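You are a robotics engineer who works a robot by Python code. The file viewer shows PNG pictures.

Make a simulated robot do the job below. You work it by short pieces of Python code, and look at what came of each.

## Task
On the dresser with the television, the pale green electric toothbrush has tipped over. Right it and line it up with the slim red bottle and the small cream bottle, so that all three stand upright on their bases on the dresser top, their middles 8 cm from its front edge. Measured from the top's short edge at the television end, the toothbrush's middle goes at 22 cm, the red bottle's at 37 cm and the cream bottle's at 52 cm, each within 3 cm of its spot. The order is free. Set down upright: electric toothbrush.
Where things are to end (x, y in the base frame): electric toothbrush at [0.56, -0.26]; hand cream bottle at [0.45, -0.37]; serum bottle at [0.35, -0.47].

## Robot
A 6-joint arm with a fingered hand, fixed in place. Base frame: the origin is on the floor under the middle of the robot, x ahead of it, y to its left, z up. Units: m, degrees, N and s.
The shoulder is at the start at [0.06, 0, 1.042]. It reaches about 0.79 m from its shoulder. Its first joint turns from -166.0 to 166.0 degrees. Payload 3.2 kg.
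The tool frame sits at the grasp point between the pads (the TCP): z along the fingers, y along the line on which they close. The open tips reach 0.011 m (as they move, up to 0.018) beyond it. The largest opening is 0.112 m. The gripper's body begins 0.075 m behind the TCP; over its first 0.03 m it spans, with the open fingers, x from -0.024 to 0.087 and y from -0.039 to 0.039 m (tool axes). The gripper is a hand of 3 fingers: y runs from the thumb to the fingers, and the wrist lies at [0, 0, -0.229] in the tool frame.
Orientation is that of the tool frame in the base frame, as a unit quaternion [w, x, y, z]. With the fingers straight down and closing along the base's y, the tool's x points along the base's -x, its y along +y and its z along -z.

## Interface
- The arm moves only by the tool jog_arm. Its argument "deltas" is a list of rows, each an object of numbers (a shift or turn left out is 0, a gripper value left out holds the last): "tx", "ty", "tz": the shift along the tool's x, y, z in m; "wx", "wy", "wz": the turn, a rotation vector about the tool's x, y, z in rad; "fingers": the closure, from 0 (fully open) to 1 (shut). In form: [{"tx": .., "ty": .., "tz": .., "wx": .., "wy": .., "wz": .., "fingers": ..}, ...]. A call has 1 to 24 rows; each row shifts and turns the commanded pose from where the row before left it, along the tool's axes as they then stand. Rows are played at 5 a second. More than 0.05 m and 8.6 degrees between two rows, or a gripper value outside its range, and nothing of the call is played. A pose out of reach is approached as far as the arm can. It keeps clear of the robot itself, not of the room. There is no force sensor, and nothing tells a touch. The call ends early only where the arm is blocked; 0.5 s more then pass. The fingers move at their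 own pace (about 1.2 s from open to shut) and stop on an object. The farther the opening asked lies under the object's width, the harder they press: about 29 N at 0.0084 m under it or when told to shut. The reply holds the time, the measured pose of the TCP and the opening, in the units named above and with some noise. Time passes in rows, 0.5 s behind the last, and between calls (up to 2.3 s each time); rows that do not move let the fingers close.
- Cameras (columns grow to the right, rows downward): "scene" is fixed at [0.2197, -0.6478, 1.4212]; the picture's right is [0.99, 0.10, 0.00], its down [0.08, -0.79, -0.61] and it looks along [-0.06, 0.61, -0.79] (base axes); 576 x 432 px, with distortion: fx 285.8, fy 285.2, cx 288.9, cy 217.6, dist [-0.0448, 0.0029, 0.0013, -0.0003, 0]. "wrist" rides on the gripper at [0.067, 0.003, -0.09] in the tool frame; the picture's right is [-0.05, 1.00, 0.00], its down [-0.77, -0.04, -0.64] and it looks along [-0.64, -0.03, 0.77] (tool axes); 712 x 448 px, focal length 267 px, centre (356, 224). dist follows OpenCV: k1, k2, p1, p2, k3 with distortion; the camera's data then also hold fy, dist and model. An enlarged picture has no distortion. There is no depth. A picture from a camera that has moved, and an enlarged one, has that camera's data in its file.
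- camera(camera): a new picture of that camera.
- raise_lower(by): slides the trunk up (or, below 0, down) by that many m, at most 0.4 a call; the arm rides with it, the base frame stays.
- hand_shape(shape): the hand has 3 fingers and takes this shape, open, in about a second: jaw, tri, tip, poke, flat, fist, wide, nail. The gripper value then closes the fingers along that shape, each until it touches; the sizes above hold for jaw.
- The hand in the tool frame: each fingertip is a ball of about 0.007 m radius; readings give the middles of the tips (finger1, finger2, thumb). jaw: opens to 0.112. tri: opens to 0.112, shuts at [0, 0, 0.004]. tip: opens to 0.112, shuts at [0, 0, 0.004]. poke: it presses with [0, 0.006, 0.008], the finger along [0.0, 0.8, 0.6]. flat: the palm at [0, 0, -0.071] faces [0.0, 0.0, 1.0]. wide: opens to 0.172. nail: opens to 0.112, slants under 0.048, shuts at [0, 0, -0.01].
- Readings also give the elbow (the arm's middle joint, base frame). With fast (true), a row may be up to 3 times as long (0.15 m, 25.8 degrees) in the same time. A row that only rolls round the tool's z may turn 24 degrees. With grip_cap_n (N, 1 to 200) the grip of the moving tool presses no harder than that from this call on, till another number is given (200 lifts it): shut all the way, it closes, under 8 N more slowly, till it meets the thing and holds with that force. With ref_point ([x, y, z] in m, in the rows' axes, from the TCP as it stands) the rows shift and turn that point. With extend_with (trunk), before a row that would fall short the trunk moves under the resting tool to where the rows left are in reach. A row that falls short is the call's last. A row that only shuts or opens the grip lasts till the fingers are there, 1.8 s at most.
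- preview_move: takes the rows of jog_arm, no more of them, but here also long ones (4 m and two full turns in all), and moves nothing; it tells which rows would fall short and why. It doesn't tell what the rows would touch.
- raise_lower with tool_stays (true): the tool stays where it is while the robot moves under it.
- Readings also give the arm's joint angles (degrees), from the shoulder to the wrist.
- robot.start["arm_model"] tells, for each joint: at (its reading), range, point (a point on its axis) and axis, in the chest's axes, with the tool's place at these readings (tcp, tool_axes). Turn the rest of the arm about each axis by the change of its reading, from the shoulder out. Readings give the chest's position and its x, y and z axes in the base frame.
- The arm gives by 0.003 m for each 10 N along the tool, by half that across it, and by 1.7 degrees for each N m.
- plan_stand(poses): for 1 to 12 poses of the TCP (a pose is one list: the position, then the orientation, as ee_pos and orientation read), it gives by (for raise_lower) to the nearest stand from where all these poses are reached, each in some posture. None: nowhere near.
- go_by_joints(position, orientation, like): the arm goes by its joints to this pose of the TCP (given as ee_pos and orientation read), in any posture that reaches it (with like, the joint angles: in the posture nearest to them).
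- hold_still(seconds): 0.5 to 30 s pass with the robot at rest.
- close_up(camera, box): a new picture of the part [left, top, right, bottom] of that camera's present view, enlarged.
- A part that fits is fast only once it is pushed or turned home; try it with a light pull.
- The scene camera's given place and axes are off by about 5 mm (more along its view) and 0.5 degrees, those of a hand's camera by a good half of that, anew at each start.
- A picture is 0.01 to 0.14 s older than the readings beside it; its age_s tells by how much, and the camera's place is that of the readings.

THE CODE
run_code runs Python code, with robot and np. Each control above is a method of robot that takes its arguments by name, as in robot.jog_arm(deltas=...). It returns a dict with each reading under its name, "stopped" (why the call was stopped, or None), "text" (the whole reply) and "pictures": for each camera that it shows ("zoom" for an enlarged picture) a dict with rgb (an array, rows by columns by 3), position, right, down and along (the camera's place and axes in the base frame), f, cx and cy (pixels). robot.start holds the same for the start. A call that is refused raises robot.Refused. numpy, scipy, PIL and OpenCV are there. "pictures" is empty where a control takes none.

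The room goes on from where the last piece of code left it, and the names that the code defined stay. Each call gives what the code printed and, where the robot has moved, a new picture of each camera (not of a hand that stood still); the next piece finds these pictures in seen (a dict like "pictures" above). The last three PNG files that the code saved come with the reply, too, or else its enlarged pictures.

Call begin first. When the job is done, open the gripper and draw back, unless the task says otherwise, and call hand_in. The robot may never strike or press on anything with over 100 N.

Request:
begin()

```text
The code runs in /workdir/runs/start0.
t: 0.0
ee_pos: [0.3631, -0.1743, 1.0815]
orientation: [0.0, 0.0, 1.0, 0.0]
gripper_width: 0.1122
shape: jaw
fingertips: [[0.0101, 0.0616, 0.0049], [-0.0097, 0.062, 0.0051], [0.0, -0.0628, 0.0041]]
joint angles: [29.9, 10.5, 0.0, 90.5, -28.4, 94.5, -148.3]
elbow: [0.1372, -0.0412, 1.3284]
trunk travel left (down, up): [-0.525, 0.065]
chest position: [-0.0, 0.0002, 1.0422]
chest axes: [[1.0, 0.0, 0.0], [0.0, 1.0, 0.0], [0.0, 0.0, 1.0]]
at 0 s; pictures: scene, wrist
```

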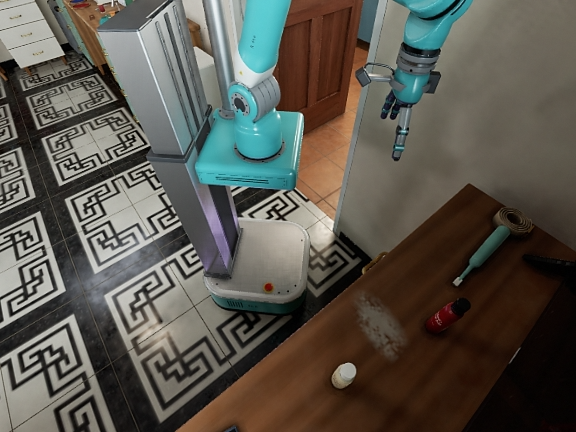

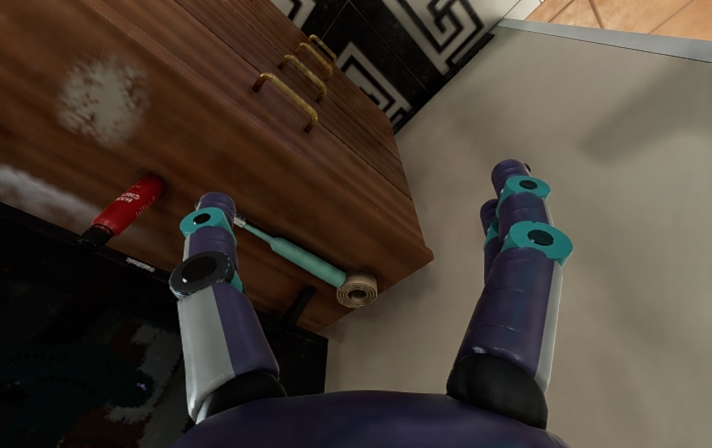

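```python
import pprint
s=robot.start
for k,v in s.items():
    if k!='pictures': print(k, v)
for k,p in s['pictures'].items():
    print(k,{a:b for a,b in p.items() if a!='rgb'})
from PIL import Image
for k,p in s['pictures'].items():
    im=Image.fromarray(p['rgb']); im.resize((im.width*2,im.height*2),Image.LANCZOS).save(f'{k}0.png')
```

```text
stopped None
text t: 0.0
ee_pos: [0.3631, -0.1743, 1.0815]
orientation: [0.0, 0.0, 1.0, 0.0]
gripper_width: 0.1122
shape: jaw
fingertips: [[0.0101, 0.0616, 0.0049], [-0.0097, 0.062, 0.0051], [0.0, -0.0628, 0.0041]]
joint angles: [29.9, 10.5, 0.0, 90.5, -28.4, 94.5, -148.3]
elbow: [0.1372, -0.0412, 1.3284]
trunk travel left (down, up): [-0.525, 0.065]
chest position: [-0.0, 0.0002, 1.0422]
chest axes: [[1.0, 0.0, 0.0], [0.0, 1.0, 0.0], [0.0, 0.0, 1.0]]
t 0.0
ee_pos [0.3631, -0.1743, 1.0815]
orientation [0.0, 0.0, 1.0, 0.0]
gripper_width 0.1122
shape jaw
fingertips [[0.0101, 0.0616, 0.0049], [-0.0097, 0.062, 0.0051], [0.0, -0.0628, 0.0041]]
joint angles [29.9, 10.5, 0.0, 90.5, -28.4, 94.5, -148.3]
elbow [0.1372, -0.0412, 1.3284]
trunk travel left (down, up) [-0.525, 0.065]
chest position [-0.0, 0.0002, 1.0422]
chest axes [[1.0, 0.0, 0.0], [0.0, 1.0, 0.0], [0.0, 0.0, 1.0]]
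arm_model {'at': [29.85, 10.48, 0.0, 90.5, -28.4, 94.53, -148.26], 'range': [[-164.0, 164.0], [-84.0, 118.0], [0.0, 0.0], [2.0, 147.0], [-164.0, 164.0], [-164.0, 164.0], [-172.0, 172.0]], 'point': [[0.06, 0.0, -0.1522], [0.06, 0.0, 0.0001], [0.074, -0.0081, 0.0873], [0.1356, -0.0434, 0.2847], [0.2124, -0.0875, 0.3021], [0.3636, -0.1743, 0.2682], [0.3637, -0.1742, 0.1982]], 'axis': [[0.0, 0.0, -1.0], [0.4977, 0.8673, 0.0], [0.0, 0.0, 0.0], [0.4977, 0.8673, 0.0], [0.8514, -0.4886, -0.1906], [0.737, 0.4553, -0.4996], [0.0006, 0.0004, -1.0]], 'slides': [False, False, False, False, False, False, False], 'tcp': [0.3638, -0.1742, 0.0395], 'tool_axes': [[-1.0, 0.0005, -0.0006], [0.0005, 1.0, 0.0004], [0.0006, 0.0004, -1.0]]}
scene {'position': array([ 0.2197, -0.6478,  1.4212]), 'right': array([0.9945, 0.1047, 0.    ]), 'down': array([ 0.0829, -0.7878, -0.6103]), 'along': array([-0.0639,  0.6069, -0.7922]), 'f': 285.8, 'cx': 288.9, 'cy': 217.6, 'fy': 285.2, 'dist': array([-0.0448,  0.0029,  0.0013, -0.0003,  0.    ]), 'model': 'radial', 'age_s': 0.112}
wrist {'position': array([ 0.2958, -0.1718,  1.1719]), 'right': array([4.650e-02, 9.989e-01, 4.000e-04]), 'down': array([ 0.7714, -0.0363,  0.6353]), 'along': array([ 0.6346, -0.0292, -0.7723]), 'f': 267.0, 'cx': 356.0, 'cy': 224.0, 'age_s': 0.102}
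at 0 s; pictures: scene0.png, wrist0.png
```

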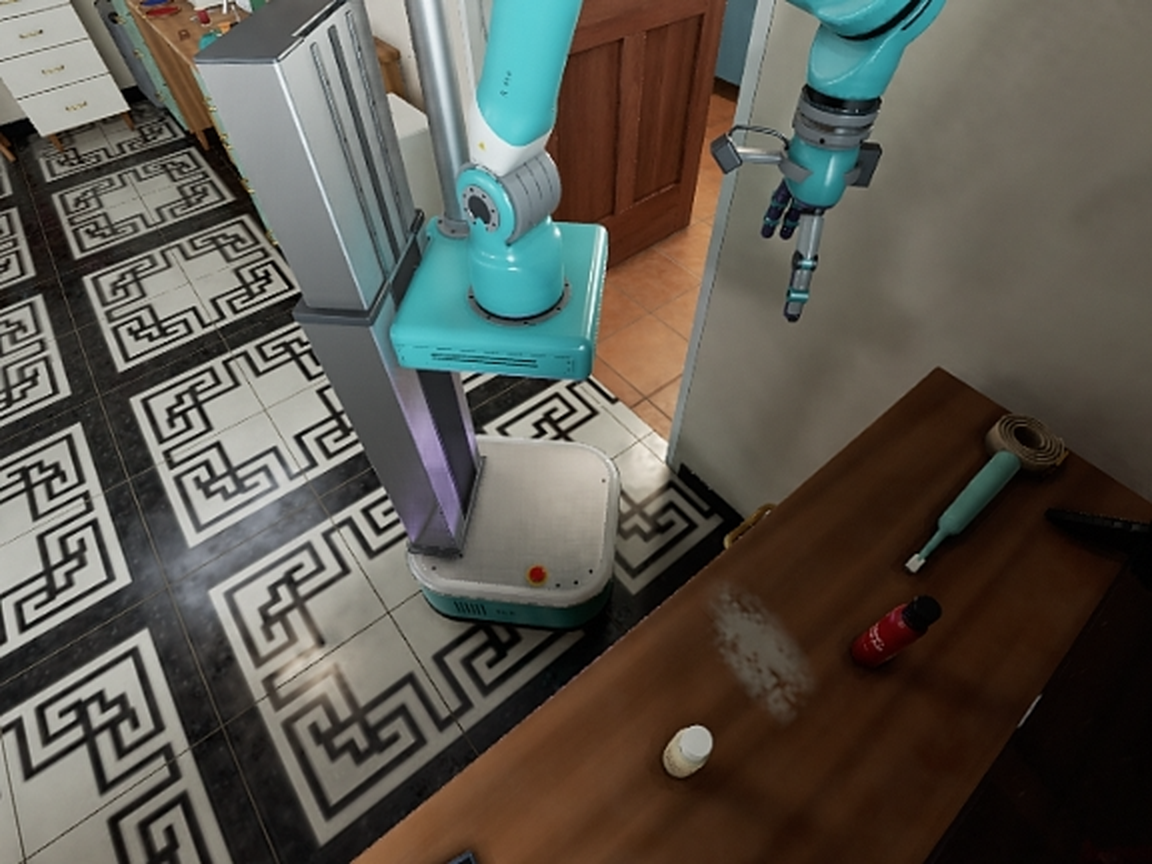

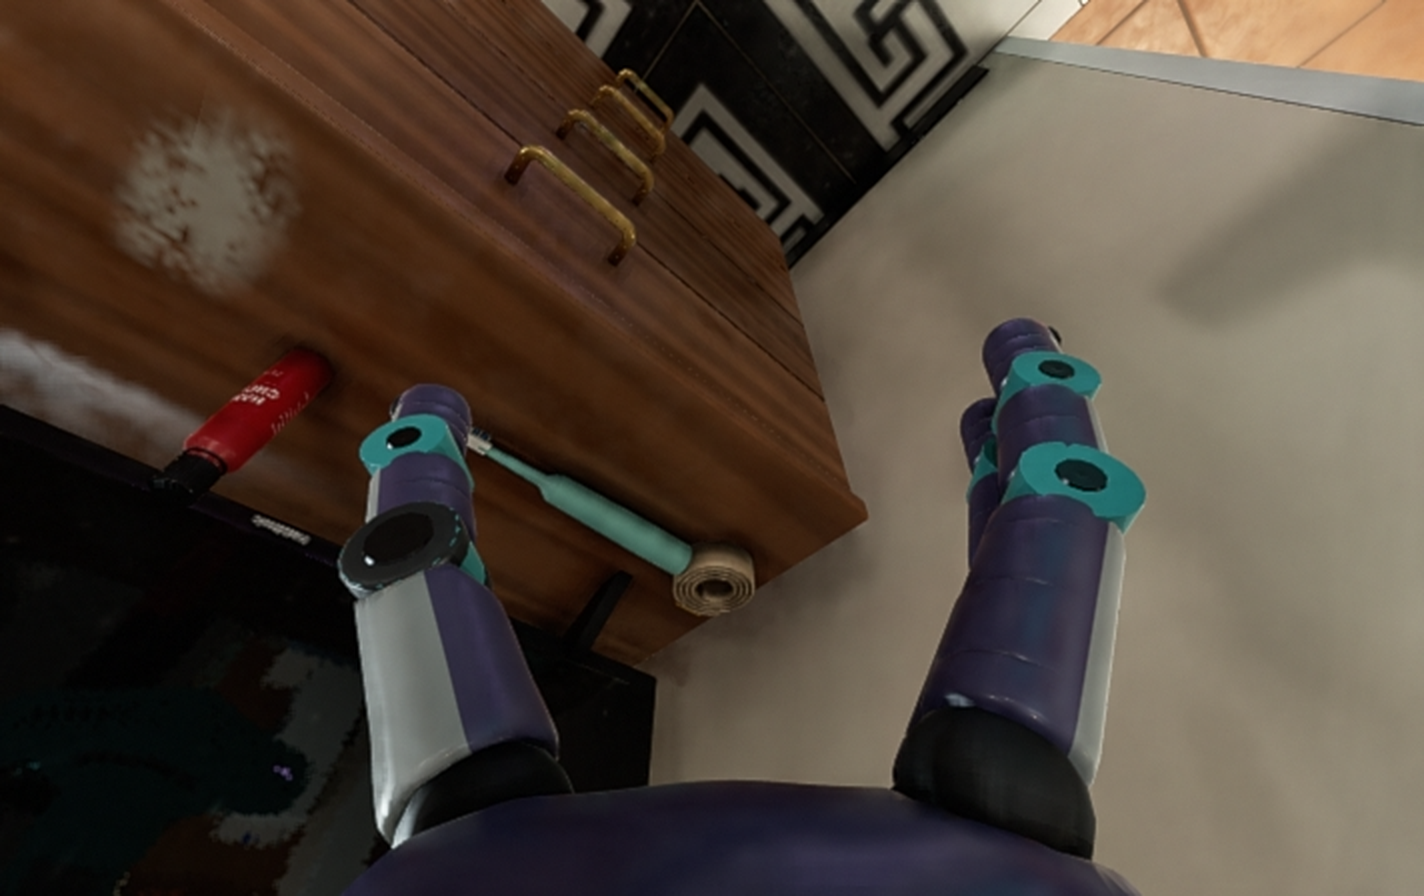

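```python
import cv2
from scipy.spatial.transform import Rotation as Rot
def ray(p,u,v):
    if p.get('dist') is not None:
        K=np.array([[p['f'],0,p['cx']],[0,p.get('fy',p['f']),p['cy']],[0,0,1]])
        x,y=cv2.undistortPoints(np.array([[[u,v]]],float),K,np.array(p['dist']))[0,0]
    else:
        x=(u-p['cx'])/p['f']; y=(v-p['cy'])/p.get('fy',p['f'])
    d=np.array(p['along'])+x*np.array(p['right'])+y*np.array(p['down'])
    return np.array(p['position']),d/np.linalg.norm(d)
def onz(p,u,v,z):
    o,d=ray(p,u,v); return o+d*(z-o[2])/d[2]
def tri(*rs):
    A=np.zeros((3,3));b=np.zeros(3)
    for o,d in rs:
        M=np.eye(3)-np.outer(d,d);A+=M;b+=M@o
    x=np.linalg.solve(A,b)
    return x,[float(np.linalg.norm(np.cross(x-o,d))) for o,d in rs]
def proj(p,X):
    r=np.array(X)-p['position']; x=r@p['right']/(r@p['along']); y=r@p['down']/(r@p['along'])
    if p.get('dist') is not None:
        k1,k2,p1,p2,k3=p['dist'];r2=x*x+y*y;f=1+k1*r2+k2*r2*r2+k3*r2**3
        x,y=x*f+2*p1*x*y+p2*(r2+2*x*x),y*f+p1*(r2+2*y*y)+2*p2*x*y
    return np.array([p['cx']+p['f']*x,p['cy']+p.get('fy',p['f'])*y])
S0=s['pictures']['scene'];W0=s['pictures']['wrist']
np.set_printoptions(precision=4,suppress=True)
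print('corner',tri(ray(S0,469.5,183.5),ray(W0,433.5,258)))
print('brush head',tri(ray(S0,457,281),ray(W0,239,220)))
print('belt',tri(ray(S0,514,217),ray(W0,357,295)))
print('redcap',tri(ray(S0,463,303),ray(W0,86,243)))
z1=robot.close_up(camera='scene',box=[430,180,574,288])['pictures']['zoom']
z2=robot.close_up(camera='scene',box=[310,280,490,415])['pictures']['zoom']
z3=robot.close_up(camera='wrist',box=[220,190,440,330])['pictures']['zoom']
for z in (z1,z2,z3): print(z['rgb'].shape,{a:b for a,b in z.items() if a!='rgb'})
```

```text
corner (array([ 0.6566, -0.0475,  0.8519]), [0.010794497632012791, 0.010794497632012628])
brush head (array([ 0.5412, -0.3564,  0.8647]), [0.00687140039060936, 0.006871400390609146])
belt (array([ 0.7107, -0.1863,  0.8853]), [0.009637724978854617, 0.009637724978854666])
redcap (array([ 0.4756, -0.4543,  0.9775]), [0.006190777882662708, 0.0061907778826625045])
(435, 576, 3) {'position': array([ 0.2197, -0.6478,  1.4212]), 'right': array([0.9945, 0.1047, 0.    ]), 'down': array([ 0.0829, -0.7878, -0.6103]), 'along': array([-0.0639,  0.6069, -0.7922]), 'f': 1049.3, 'cx': -524.3, 'cy': 155.6, 'age_s': 0.112}
(435, 576, 3) {'position': array([ 0.2197, -0.6478,  1.4212]), 'right': array([0.9945, 0.1047, 0.    ]), 'down': array([ 0.0829, -0.7878, -0.6103]), 'along': array([-0.0639,  0.6069, -0.7922]), 'f': 866.3, 'cx': -62.7, 'cy': -190.1, 'age_s': 0.112}
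(448, 712, 3) {'position': array([ 0.2958, -0.1718,  1.1719]), 'right': array([0.0465, 0.9989, 0.0004]), 'down': array([ 0.7714, -0.0363,  0.6353]), 'along': array([ 0.6346, -0.0292, -0.7723]), 'f': 854.5, 'cx': 439.2, 'cy': 108.8, 'age_s': 0.102}
at 0 s; pictures: 002_zoom.png, 003_zoom.png, 004_zoom.png
```

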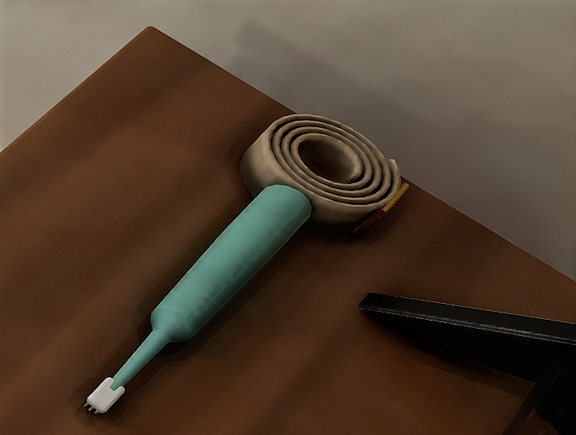

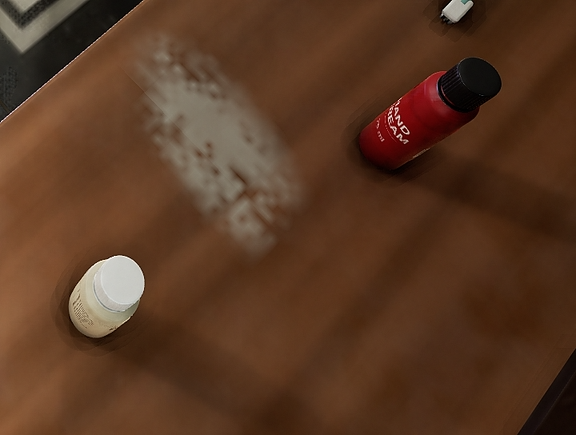

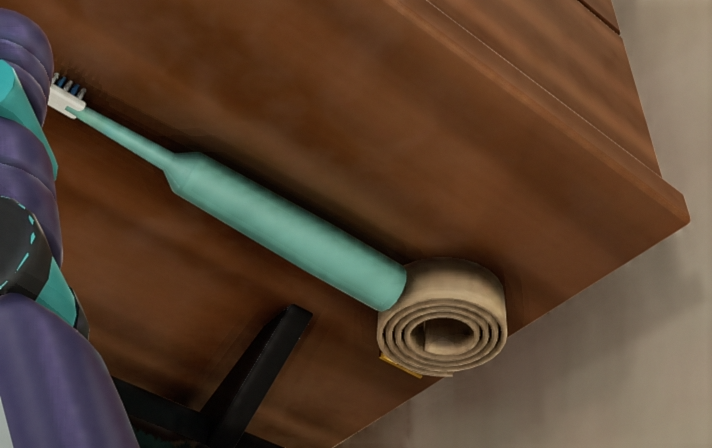

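```python
C=np.array([0.657,-0.048,0]);A=np.array([-1,-1,0])/2**.5;B=np.array([1,-1,0])/2**.5;EZ=np.array([0,0,1.])
def ab(X): X=np.array(X);return np.array([(X-C)@A,(X-C)@B,X[2]])
def xyz(a,b,z): return C+a*A+b*B+z*EZ
for n,(u,v,z) in dict(wall1=(395,133,0),wall2=(490,38,0),tvL=(5,205,.89),tvR=(327,338,.89),tvfoot=(312,288,.86),red=(153,185,.85),e1=(100,0,.85),e2=(433,260,.85),e3=(320,332,.85)).items():
    print('W',n,ab(onz(W0,u,v,z)))
for n,(u,v,z) in dict(wall1=(337,238,0),wall2=(372,265,0),tvL=(463,430,.89),tvR=(560,290,.89),tvfoot=(524,257,.86),red=(435,324,.85),cream=(340,380,.85),e1=(177,431,.85),e2=(469.5,183.5,.85),e3=(574,248,.85)).items():
    print('S',n,ab(onz(S0,u,v,z)))
for f in [0.3,0.5,0.6,0.7,0.75,0.8,0.9,0.6]:
    r=robot.jog_arm(deltas=[{'fingers':f}])
    print(f,r['gripper_width'],r['fingertips'])
zz=robot.close_up(camera='scene',box=[340,30,490,170])
```

```text
W wall1 [-0.0824  0.0411  0.    ]
W wall2 [-0.0786 -0.425   0.    ]
W tvL [0.5431 0.285  0.89  ]
W tvR [0.0224 0.2745 0.89  ]
W tvfoot [0.1262 0.1929 0.86  ]
W red [0.421  0.1661 0.85  ]
W e1 [ 0.5197 -0.0111  0.85  ]
W e2 [ 0.0094 -0.0027  0.85  ]
W e3 [0.0065 0.3263 0.85  ]
S wall1 [-0.0815 -0.4363  0.    ]
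S wall2 [-0.1058 -0.1836  0.    ]
S tvL [0.527  0.2838 0.89  ]
S tvR [0.1629 0.2891 0.89  ]
S tvfoot [0.1113 0.2092 0.86  ]
S red [0.3988 0.1632 0.85  ]
S cream [0.6149 0.1126 0.85  ]
S e1 [0.8752 0.     0.85  ]
S e2 [-0.0199  0.0001  0.85  ]
S e3 [-0.0258  0.2823  0.85  ]
0.3 0.0738 [[0.0099, 0.0443, 0.004], [-0.0105, 0.0437, 0.0037], [-0.0009, -0.0462, 0.0041]]
0.5 0.0526 [[0.0101, 0.0323, 0.0042], [-0.0102, 0.0317, 0.0041], [0.0002, -0.0336, 0.0028]]
0.6 0.0447 [[0.0098, 0.028, 0.004], [-0.0097, 0.0284, 0.0037], [0.0005, -0.03, 0.0031]]
0.7 0.0317 [[0.0104, 0.0224, 0.0036], [-0.0107, 0.0223, 0.0042], [-0.001, -0.0219, 0.0023]]
0.75 0.0284 [[0.0097, 0.0198, 0.0055], [-0.0099, 0.0203, 0.0054], [-0.0005, -0.0222, 0.0033]]
0.8 0.0222 [[0.0096, 0.0179, 0.0035], [-0.0097, 0.0183, 0.0044], [0.0003, -0.0181, 0.0032]]
0.9 0.0095 [[0.0101, 0.0076, 0.002], [-0.0096, 0.0074, 0.0015], [-0.0008, -0.0046, -0.0006]]
0.6 0.044 [[0.0105, 0.0292, 0.004], [-0.0097, 0.0284, 0.0035], [0.0006, -0.0302, 0.0029]]
at 8 s; pictures: scene, wrist, 013_zoom.png
```

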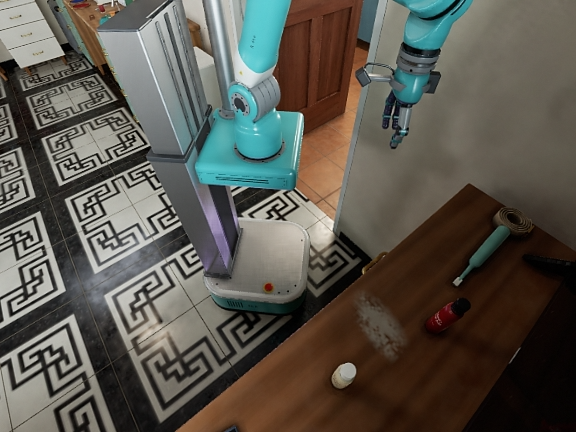

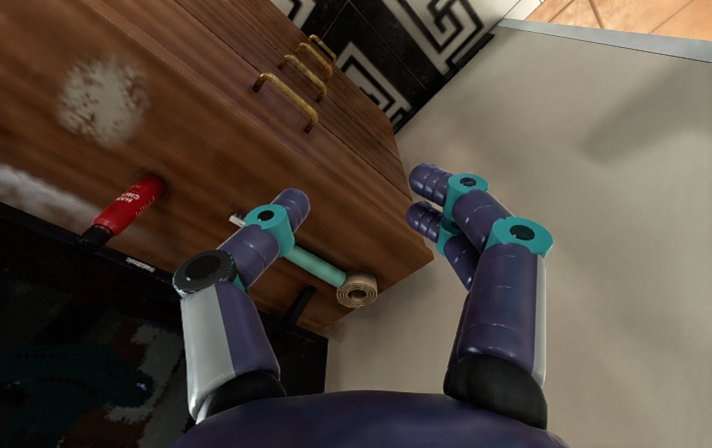

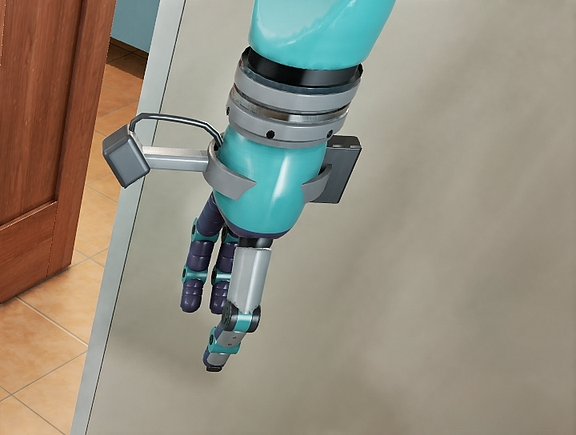

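```python
from scipy.optimize import least_squares
M=s['arm_model']
def fk(q,zc=1.0422,pts=False):
    R=np.eye(3);t=np.zeros(3);P=[]
    for i in range(7):
        ax=np.array(M['axis'][i]);p=np.array(M['point'][i])
        P.append(R@p+t+[0,0,zc])
        if np.linalg.norm(ax)<.5: continue
        Ri=Rot.from_rotvec(ax/np.linalg.norm(ax)*np.radians(q[i]-M['at'][i])).as_matrix()
        t=R@(p-Ri@p)+t;R=R@Ri
    pos=R@np.array(M['tcp'])+t+[0,0,zc];Rt=R@np.array(M['tool_axes']).T
    return (pos,Rt,P) if pts else (pos,Rt)
idx=[0,1,3,4,5,6]
def ik(pos,R,q0,zc=1.0422):
    def f(x):
        q=np.zeros(7);q[idx]=x;p,Rt=fk(q,zc)
        return np.r_[(p-pos)*10,Rot.from_matrix(Rt@R.T).as_rotvec()]
    r=least_squares(f,np.array(q0,float)[idx]);q=np.zeros(7);q[idx]=r.x
    return q,np.linalg.norm(r.fun)
def q2R(q): return Rot.from_quat([q[1],q[2],q[3],q[0]]).as_matrix()
def R2q(R): x=Rot.from_matrix(R).as_quat();return [float(x[3]),float(x[0]),float(x[1]),float(x[2])]
def rv(ax,deg): return Rot.from_rotvec(np.array(ax)/np.linalg.norm(ax)*np.radians(deg)).as_matrix()
def Rxz(x,z):
    z=np.array(z,float);z/=np.linalg.norm(z);x=np.array(x,float);x=x-z*(x@z);x/=np.linalg.norm(x)
    return np.c_[x,np.cross(z,x),z]
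def Rgrasp(th,ph,side=1):
    th,ph=np.radians([th,ph])
    dn=-np.cos(ph)*EZ+np.sin(ph)*B
    z=np.cos(th)*dn-np.sin(th)*A
    return Rxz(side*A,z)
last=r
q0=last['joint angles'];print(q0)
alt=[30,10,0,90,28,-94,148]
for side in (1,-1):
  for th,ph in [(0,20),(10,18),(15,15),(15,18),(20,15),(15,25)]:
    for seed in (q0,alt):
        q,e=ik(xyz(.17,.137,.867),Rgrasp(th,ph,side),seed);print(side,th,ph,q.round(0),round(e,4))
for pit in (0,15):
  for yaw in (0,20,45,-30):
    d=rv(EZ,yaw)@B;R=Rxz(EZ,d*np.cos(np.radians(pit))-EZ*np.sin(np.radians(pit)))
    for seed in (q0,alt):
        q,e=ik(xyz(.22,.08,.93),R,seed);print('place',pit,yaw,q.round(0),round(e,4))
```

```text
[29.9, 10.5, 0.0, 90.5, -28.4, 94.5, -148.3]
1 0 20 [  22.   77.    0.   19.  -30.   78. -177.] 0.0
1 0 20 [ 22.  77.   0.  19. -30.  78. 183.] 0.0
1 10 18 [  26.   71.    0.   32.  -14.   67. -183.] 0.0
1 10 18 [ 26.  71.   0.  32. -14.  67. 177.] 0.0
1 15 15 [  28.   77.    0.   20.  -10.   77. -190.] 0.0
1 15 15 [ 28.  77.   0.  20. -10.  77. 170.] 0.0
1 15 18 [  28.   69.    0.   37.   -5.   62. -188.] 0.0
1 15 18 [ 28.  69.   0.  37.  -5.  62. 172.] 0.0
1 20 15 [  30.   73.    0.   29.   -1.   70. -194.] 0.0
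1 20 15 [ 30.  73.   0.  29.  -1.  70. 166.] 0.0
1 15 25 [  27.   61.    0.   55.    1.   42. -185.] 0.0
1 15 25 [ 27.  61.   0.  55.   1.  42. 175.] 0.0
-1 0 20 [ 22.  77.   0.  18. -30.  78.   3.] 0.0
-1 0 20 [ 22.  77.   0.  18. -30.  78.   3.] 0.0
-1 10 18 [ 26.  71.   0.  32. -14.  67.  -3.] 0.0
-1 10 18 [  26.   71.    0.   32. -157.  -67.  214.] 0.0
-1 15 15 [ 28.  77.   0.  20. -10.  77. -10.] 0.0
-1 15 15 [  28.   77.    0.   20. -147.  -77.  213.] 0.0
-1 15 18 [28. 69.  0. 37. -5. 62. -8.] 0.0
-1 15 18 [  28.   69.    0.   37. -152.  -62.  206.] 0.0
-1 20 15 [ 30.  73.   0.  29.  -1.  70. -14.] 0.0
-1 20 15 [  30.   73.    0.   29. -142.  -70.  205.] 0.0
-1 15 25 [27. 61.  0. 55.  1. 42. -5.] 0.0
-1 15 25 [27. 61.  0. 55.  1. 42. -5.] 0.0
place 0 0 [  16.   56.    0.  112. -180.   96. -125.] 0.0
place 0 0 [ 16.  56.   0. 112.  58. -96. 113.] 0.0
place 0 20 [  29.   55.    0.  117. -214.   98. -119.] 0.0
place 0 20 [ 29.  55.   0. 117.  26. -98. 121.] 0.0
place 0 45 [  44.   58.    0.  106.  107.   94. -107.] 0.0
place 0 45 [ 44.  58.   0. 106. -17. -94. 130.] 0.0
place 0 -30 [   5.   64.    0.   86. -137.   96. -147.] 0.0
place 0 -30 [  5.  64.   0.  86. 101. -96.  91.] 0.0
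place 15 0 [  17.   46.    0.  114. -166.   68. -120.] 0.0
place 15 0 [ 17.  46.   0. 114.  51. -68.  98.] 0.0
place 15 20 [  29.   45.    0.  118. -203.   68. -107.] 0.0
place 15 20 [ 29.  45.   0. 118.  14. -68. 110.] 0.0
place 15 45 [ 43. 135.   0. -80.  25.  77.  30.] 0.0
place 15 45 [ 43.  48.   0. 108. -32. -69. 128.] 0.0
place 15 -30 [   6.   56.    0.   89. -120.   77. -149.] 0.0
place 15 -30 [  6.  56.   0.  89. 104. -77.  75.] 0.0
at 8 s; pictures: none, as the robot has not moved
```

```python
from scipy.spatial.transform import Slerp
def cur(): return np.array(last['ee_pos']),q2R(last['orientation'])
def rows_to(wps,step=0.025,ang=6,start=None):
    p,R=start if start is not None else cur()
    rows=[]
    for p1,R1 in wps:
        p1=np.array(p1,float)
        w=Rot.from_matrix(R.T@R1).as_rotvec()
        n=max(1,int(np.ceil(max(np.linalg.norm(p1-p)/step,np.degrees(np.linalg.norm(w))/ang))))
        dp=(p1-p)/n;dR=Rot.from_rotvec(w/n).as_matrix()
        for i in range(n):
            t=R.T@dp
            rows.append(dict(tx=float(t[0]),ty=float(t[1]),tz=float(t[2]),wx=float(w[0]/n),wy=float(w[1]/n),wz=float(w[2]/n)))
            R=R@dR
        p=p1;R=R1
    return rows
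def show(r=None):
    r=r or last
    R=q2R(r['orientation'])
    print('t',r['t'],'pos',r['ee_pos'],'ab',ab(r['ee_pos']),'w',r['gripper_width'],'q',r['joint angles'],'zc',r['chest position'][2],'stopped',r['stopped'])
def jog(rows,**k):
    global last
    for i in range(0,len(rows),24):
        last=robot.jog_arm(deltas=rows[i:i+24],**k)
        if last['stopped']: print('STOP',last['text']);break
    return last
def go(p,R=None,step=0.025,ang=6,**k):
    if R is None: R=cur()[1]
    jog(rows_to([(p,R)],step,ang),**k);show()
    pc,Rc=cur();print('   err mm',((pc-p)*1000).round(1),'deg',np.degrees(Rot.from_matrix(Rc@R.T).as_rotvec()).round(2))
def grip(f,**k):
    jog([{'fingers':f}],**k);show();print(last['fingertips'])
def cam(n): return robot.camera(camera=n)['pictures'][n]
def zoom(n,box): return robot.close_up(camera=n,box=[int(b) for b in box])['pictures']['zoom']
def save(p,name,k=2,gain=1):
    im=Image.fromarray(np.clip(p['rgb'].astype(float)*gain,0,255).astype(np.uint8)); im.resize((int(im.width*k),int(im.height*k)),Image.LANCZOS).save(name)
grip(0)
p,R=cur()
jog([{'wz':np.radians(135/9)}]*9);show()
print(cur()[1])
R1=Rgrasp(20,15,-1)
rows=rows_to([(xyz(.15,.09,1.03),R1)])
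print(robot.preview_move(deltas=rows)['text'])
```

```text
t 9.3 pos [0.3631, -0.1743, 1.0815] ab [ 0.2971 -0.1185  1.0815] w 0.1121 q [29.9, 10.5, 0.0, 90.5, -28.4, 94.5, -148.3] zc 1.0422 stopped None
[[0.01, 0.0634, 0.0057], [-0.0101, 0.0626, 0.0045], [-0.0001, -0.0639, 0.0043]]
t 11.6 pos [0.3629, -0.1742, 1.0811] ab [ 0.2972 -0.1187  1.0811] w 0.1121 q [29.9, 10.5, 0.0, 90.6, -28.3, 94.5, -13.0] zc 1.0422 stopped None
[[ 0.7125  0.7017 -0.0008]
 [ 0.7017 -0.7125  0.0019]
 [ 0.0008 -0.0019 -1.    ]]
every row is in reach
fingertips at the last pose, as now bent (base frame): [[0.667, -0.251, 1.046], [0.655, -0.266, 1.039], [0.574, -0.172, 1.011]]
at 12 s; pictures: scene, wrist
```

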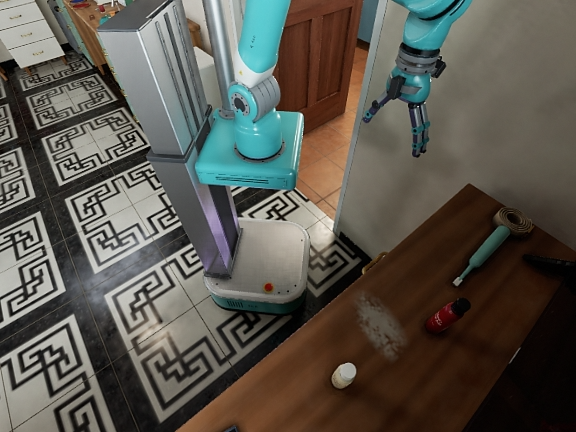

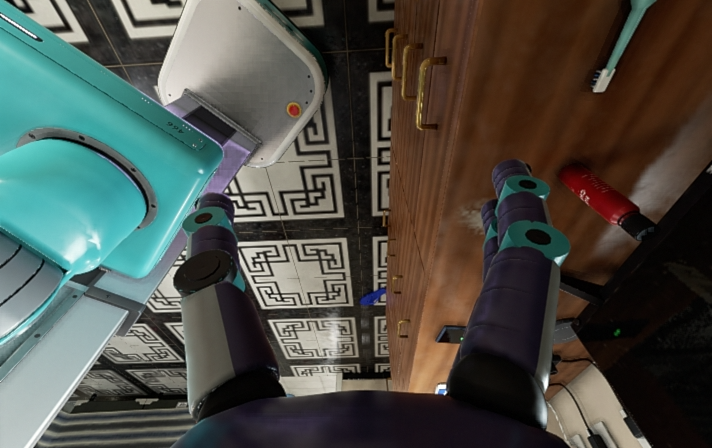

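```python
W1=seen['wrist']
go(xyz(.17,.07,1.03),Rgrasp(20,15,-1))
W2=cam('wrist');save(W2,'w.png',2,1.3)
```

```text
t 14.0 pos [0.5877, -0.2168, 1.0307] ab [0.1684 0.0704 1.0307] w 0.1121 q [28.2, 43.8, 0.0, 52.3, -5.1, 76.7, -12.4] zc 1.0423 stopped None
   err mm [1.4 0.9 0.7] deg [-0.16  0.11  0.4 ]
at 14 s; pictures: scene, wrist, w.png
```

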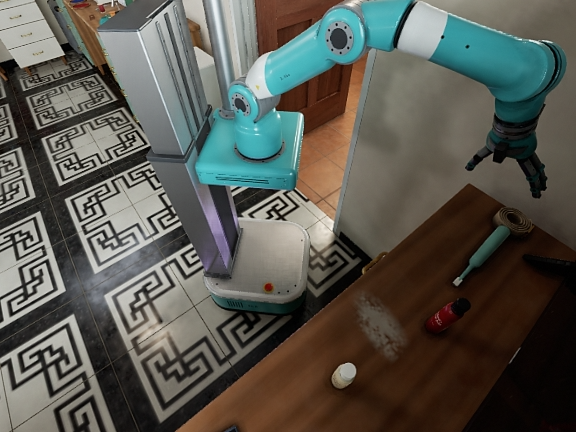

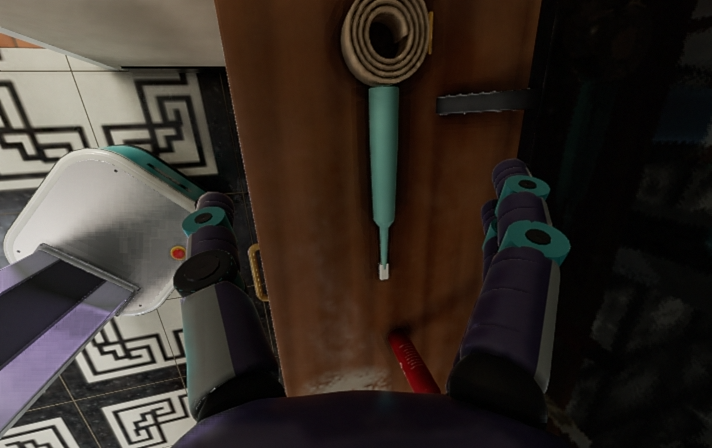

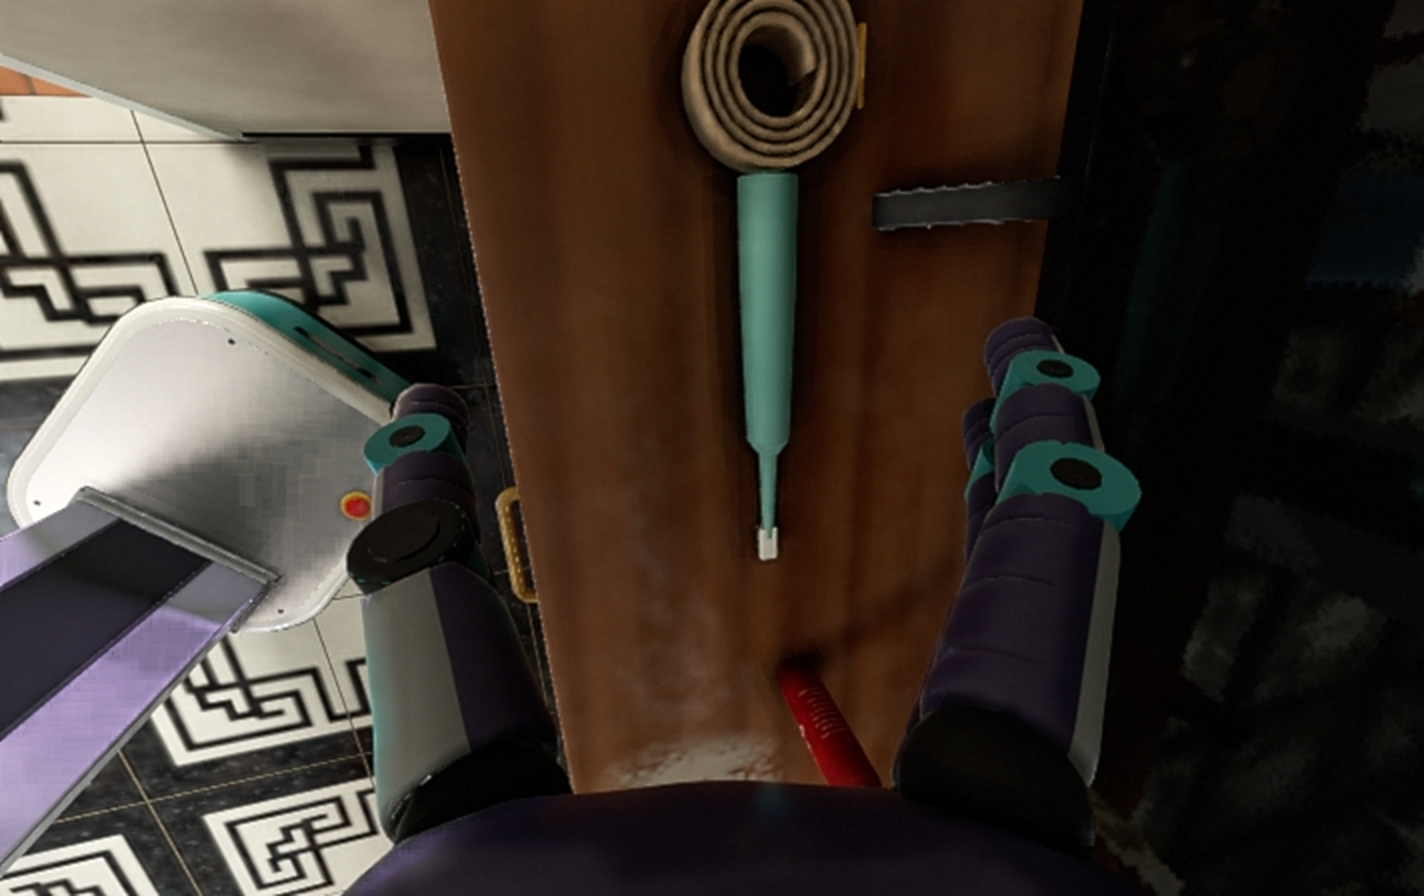

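```python
views=[]
def snap(box=None):
    p=cam('wrist');p['tool']=cur();views.append(p);return p
snap()
Rg=Rgrasp(20,15,-1)
go(xyz(.17,.0,.98),Rg);snap();save(views[-1],'w1.png',2,1.3)
go(xyz(.10,.06,.98),Rg);snap();save(views[-1],'w2.png',2,1.3)
go(xyz(.17,.12,.94),Rg);snap();save(views[-1],'w3.png',2,1.3)
```

```text
t 15.2 pos [0.5382, -0.1663, 0.9802] ab [ 0.1677 -0.0004  0.9802] w 0.1121 q [25.5, 29.9, 0.0, 88.5, 8.2, 49.6, -9.2] zc 1.0422 stopped None
   err mm [1.4 1.9 0.2] deg [ 0.11 -0.18 -0.18]
t 16.3 pos [0.6293, -0.1611, 0.9795] ab [0.0996 0.0604 0.9795] w 0.1121 q [20.4, 48.7, 0.0, 53.9, -3.8, 66.6, -2.5] zc 1.0422 stopped None
   err mm [ 0.6  0.  -0.5] deg [-0.27  0.32  0.49]
t 17.8 pos [0.6196, -0.2551, 0.939] ab [0.1729 0.12   0.939 ] w 0.1121 q [30.2, 60.2, 0.0, 40.1, -1.9, 71.7, -13.8] zc 1.0423 stopped None
   err mm [-2. -2. -1.] deg [-0.23 -0.33 -0.11]
at 18 s; pictures: scene, wrist, w1.png, w2.png, w3.png
```

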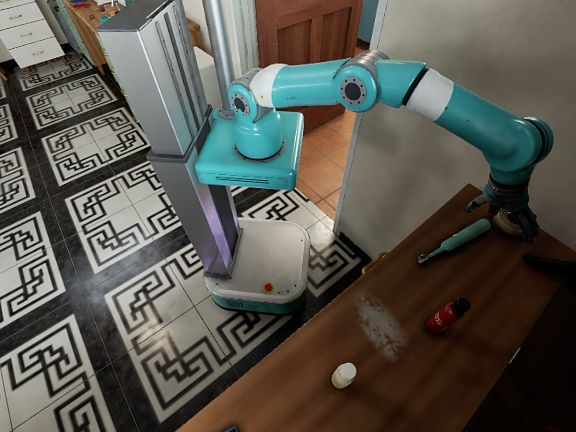

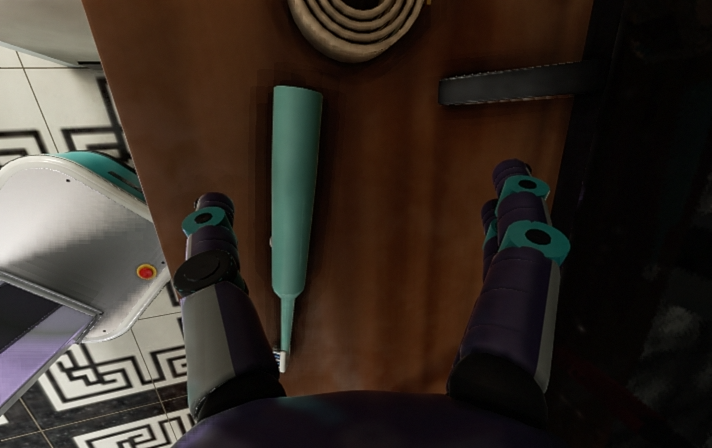

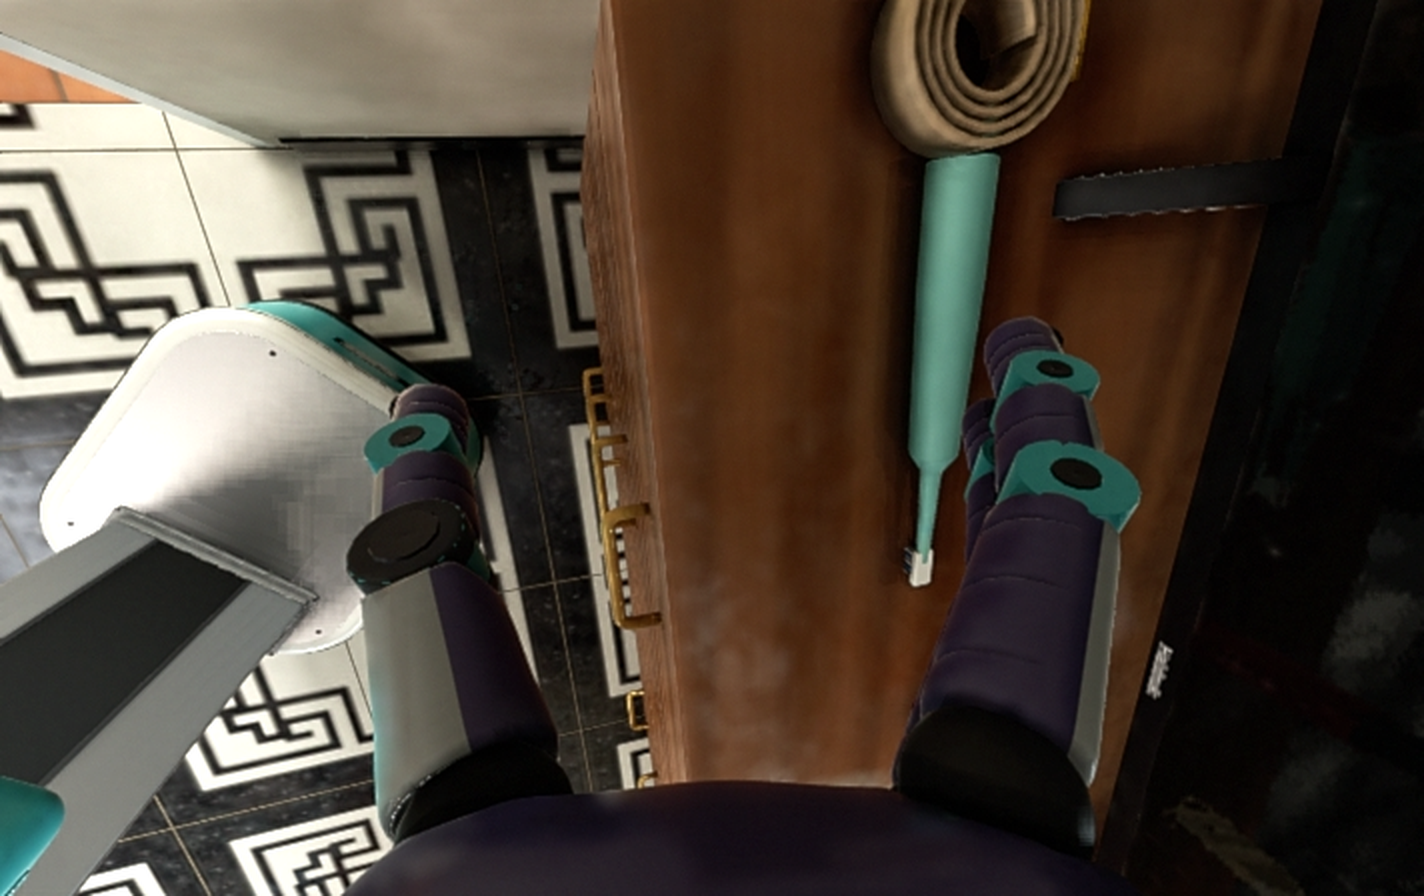

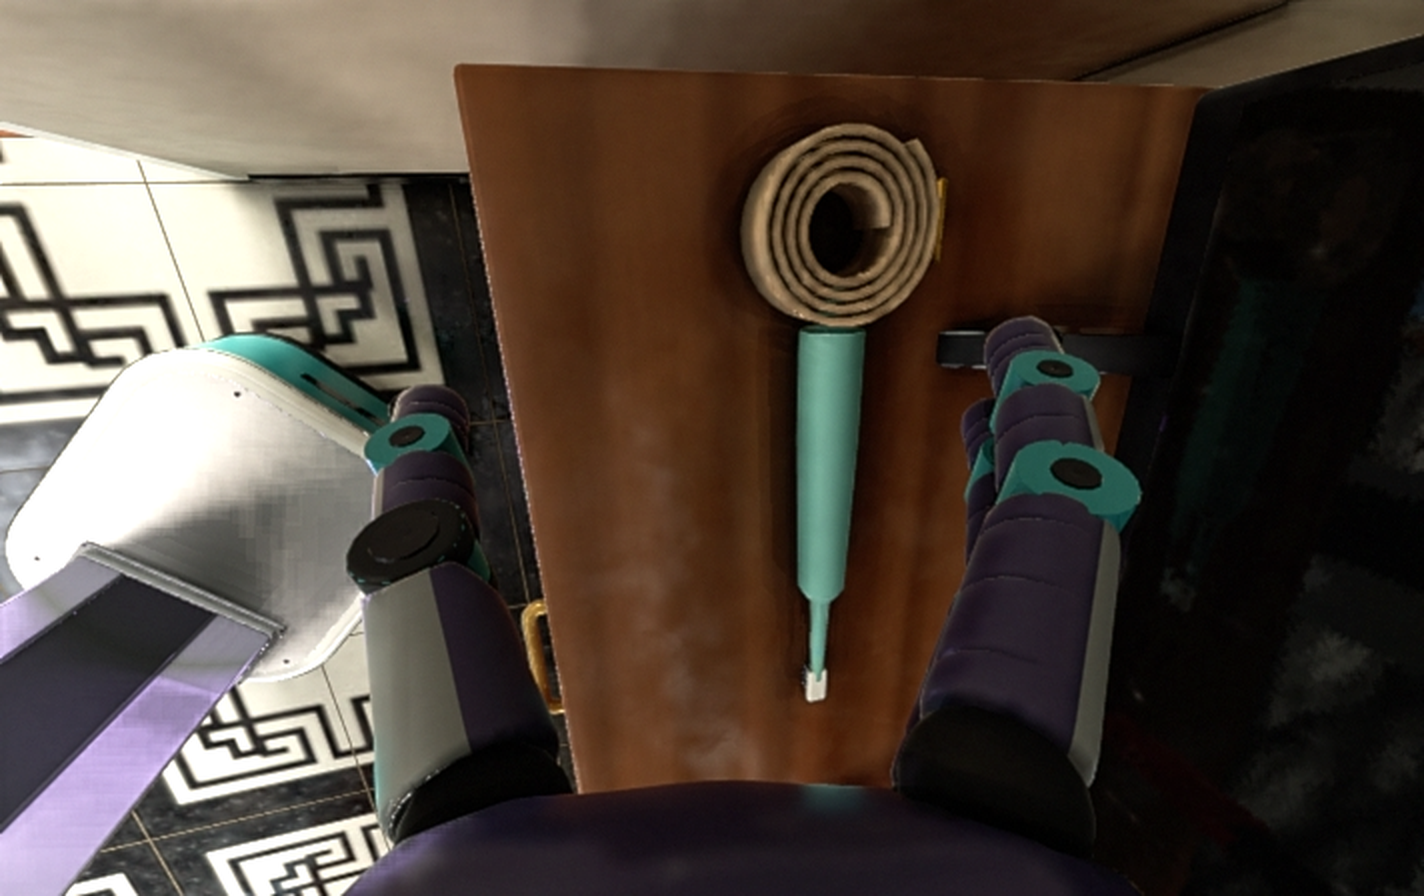

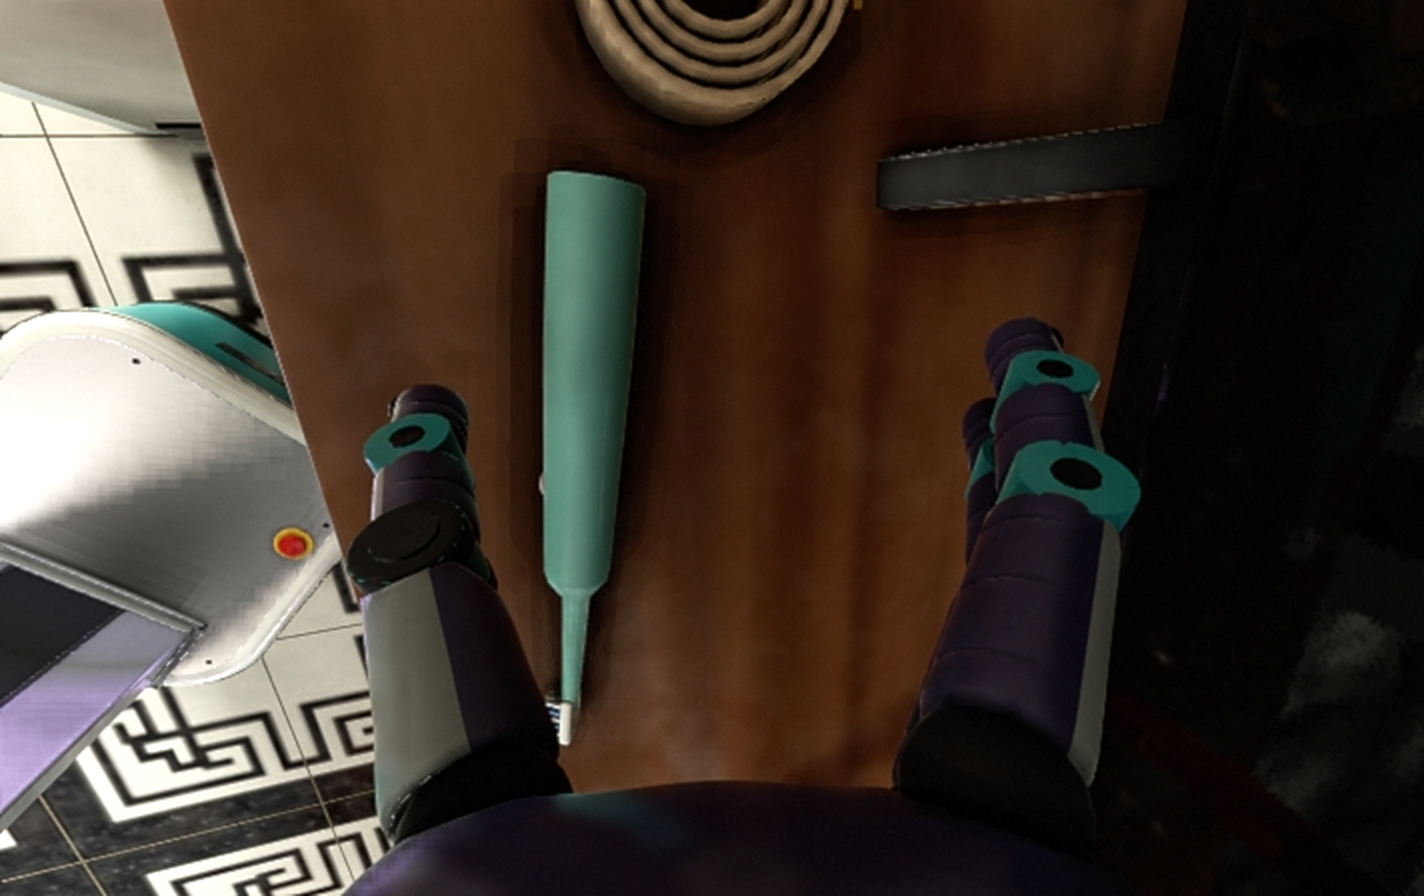

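```python
def T(*obs):
    x,e=tri(*[ray(p,u/2-.25,v/2-.25) for p,u,v in obs]);return ab(x).round(4),np.round(e,4)
V0,V1,V2,V3=views
print('foot tip low',T((V0,875,230),(V1,1056,219),(V2,939,366),(V3,878,208)))
print('foot tip hi',T((V0,874,197),(V1,1060,181),(V2,939,332),(V3,880,160)))
print('head tip',T((V0,768,558),(V1,921,585),(V2,816,700)))
print('neck',T((V0,767,452),(V1,931,472),(V2,820,600)))
print('base',T((V0,768,175),(V1,963,157),(V2,832,331)))
print('corner',T((V2,457,65),(W0,867,518)))
print('belt end',T((V0,815,72),(V1,1037,35),(V2,890,227)))
V4=cam('wrist');S4=cam('scene')
for z in (.855,.865,.875):
    print(z,'now base',ab(onz(V3,298,89,z)),'neck',ab(onz(V3,288,296,z)),'head',ab(onz(V3,283,372,z)))
print(np.abs(V4['rgb'].astype(int)-V3['rgb']).mean())
Z=zoom('scene',[400,170,560,290]);Z2=zoom('wrist',[200,60,420,390])
```

```text
foot tip low (array([0.1247, 0.2107, 0.8467]), array([0.0011, 0.0003, 0.0005, 0.0013]))
foot tip hi (array([0.1078, 0.2106, 0.845 ]), array([0.0005, 0.0006, 0.0002, 0.0007]))
head tip (array([0.3145, 0.1442, 0.8583]), array([0.0002, 0.0001, 0.0001]))
neck (array([0.2444, 0.1436, 0.8589]), array([0.001 , 0.0008, 0.0003]))
base (array([0.0998, 0.1426, 0.8629]), array([0.0009, 0.0009, 0.0009]))
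corner (array([-0.0014,  0.0017,  0.8371]), array([0.0002, 0.0002]))
belt end (array([0.0591, 0.162 , 0.8729]), array([0.0003, 0.0002, 0.0003]))
0.855 now base [0.1146 0.1062 0.855 ] neck [0.2603 0.0815 0.855 ] head [0.3342 0.0678 0.855 ]
0.865 now base [0.116  0.1055 0.865 ] neck [0.2539 0.0821 0.865 ] head [0.3238 0.0692 0.865 ]
0.875 now base [0.1174 0.1049 0.875 ] neck [0.2475 0.0828 0.875 ] head [0.3135 0.0706 0.875 ]
1.5682684590690208
at 18 s; pictures: 032_zoom.png, 033_zoom.png
```

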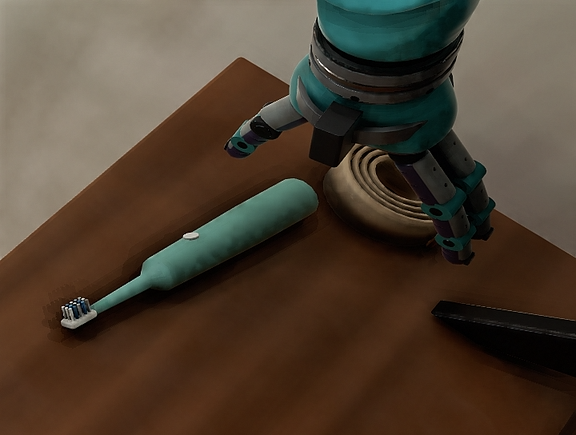

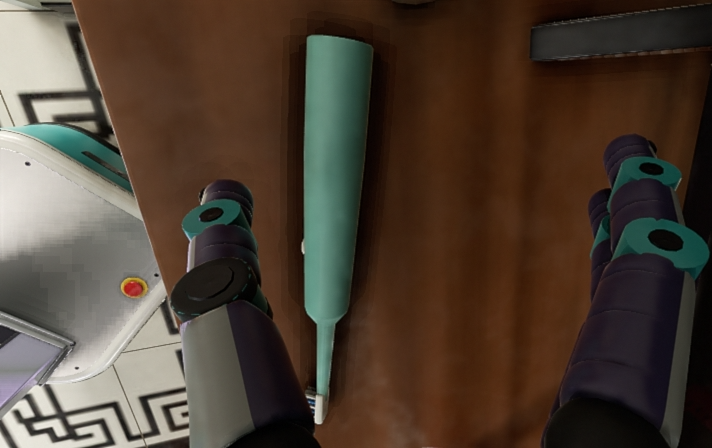

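```python
last=robot.hold_still(seconds=3)
V5=snap();print(np.abs(V5['rgb'].astype(int)-V3['rgb']).mean())
Z5=zoom('wrist',[200,60,420,390])
go(xyz(.17,.03,.97),Rg);V6=snap();save(V6,'w1.png',2,1.3)
go(xyz(.12,.08,.97),Rg);V7=snap();save(V7,'w2.png',2,1.3)
save(V5,'w3.png',2,1.3)
```

```text
5.330700951377742
t 22.2 pos [0.5575, -0.1903, 0.969] ab [0.171  0.0303 0.969 ] w 0.1121 q [27.0, 36.1, 0.0, 79.9, 6.5, 52.6, -10.4] zc 1.0422 stopped None
   err mm [-0.5 -0.9 -1. ] deg [-0.14 -0.17 -0.24]
t 23.2 pos [0.6303, -0.1893, 0.9701] ab [0.1188 0.081  0.9701] w 0.1121 q [23.2, 52.6, 0.0, 48.6, -3.7, 68.8, -5.2] zc 1.0423 stopped None
   err mm [1.6 0.1 0.1] deg [-0.07  0.23 -0.21]
at 23 s; pictures: scene, wrist, w1.png, w2.png, w3.png
```

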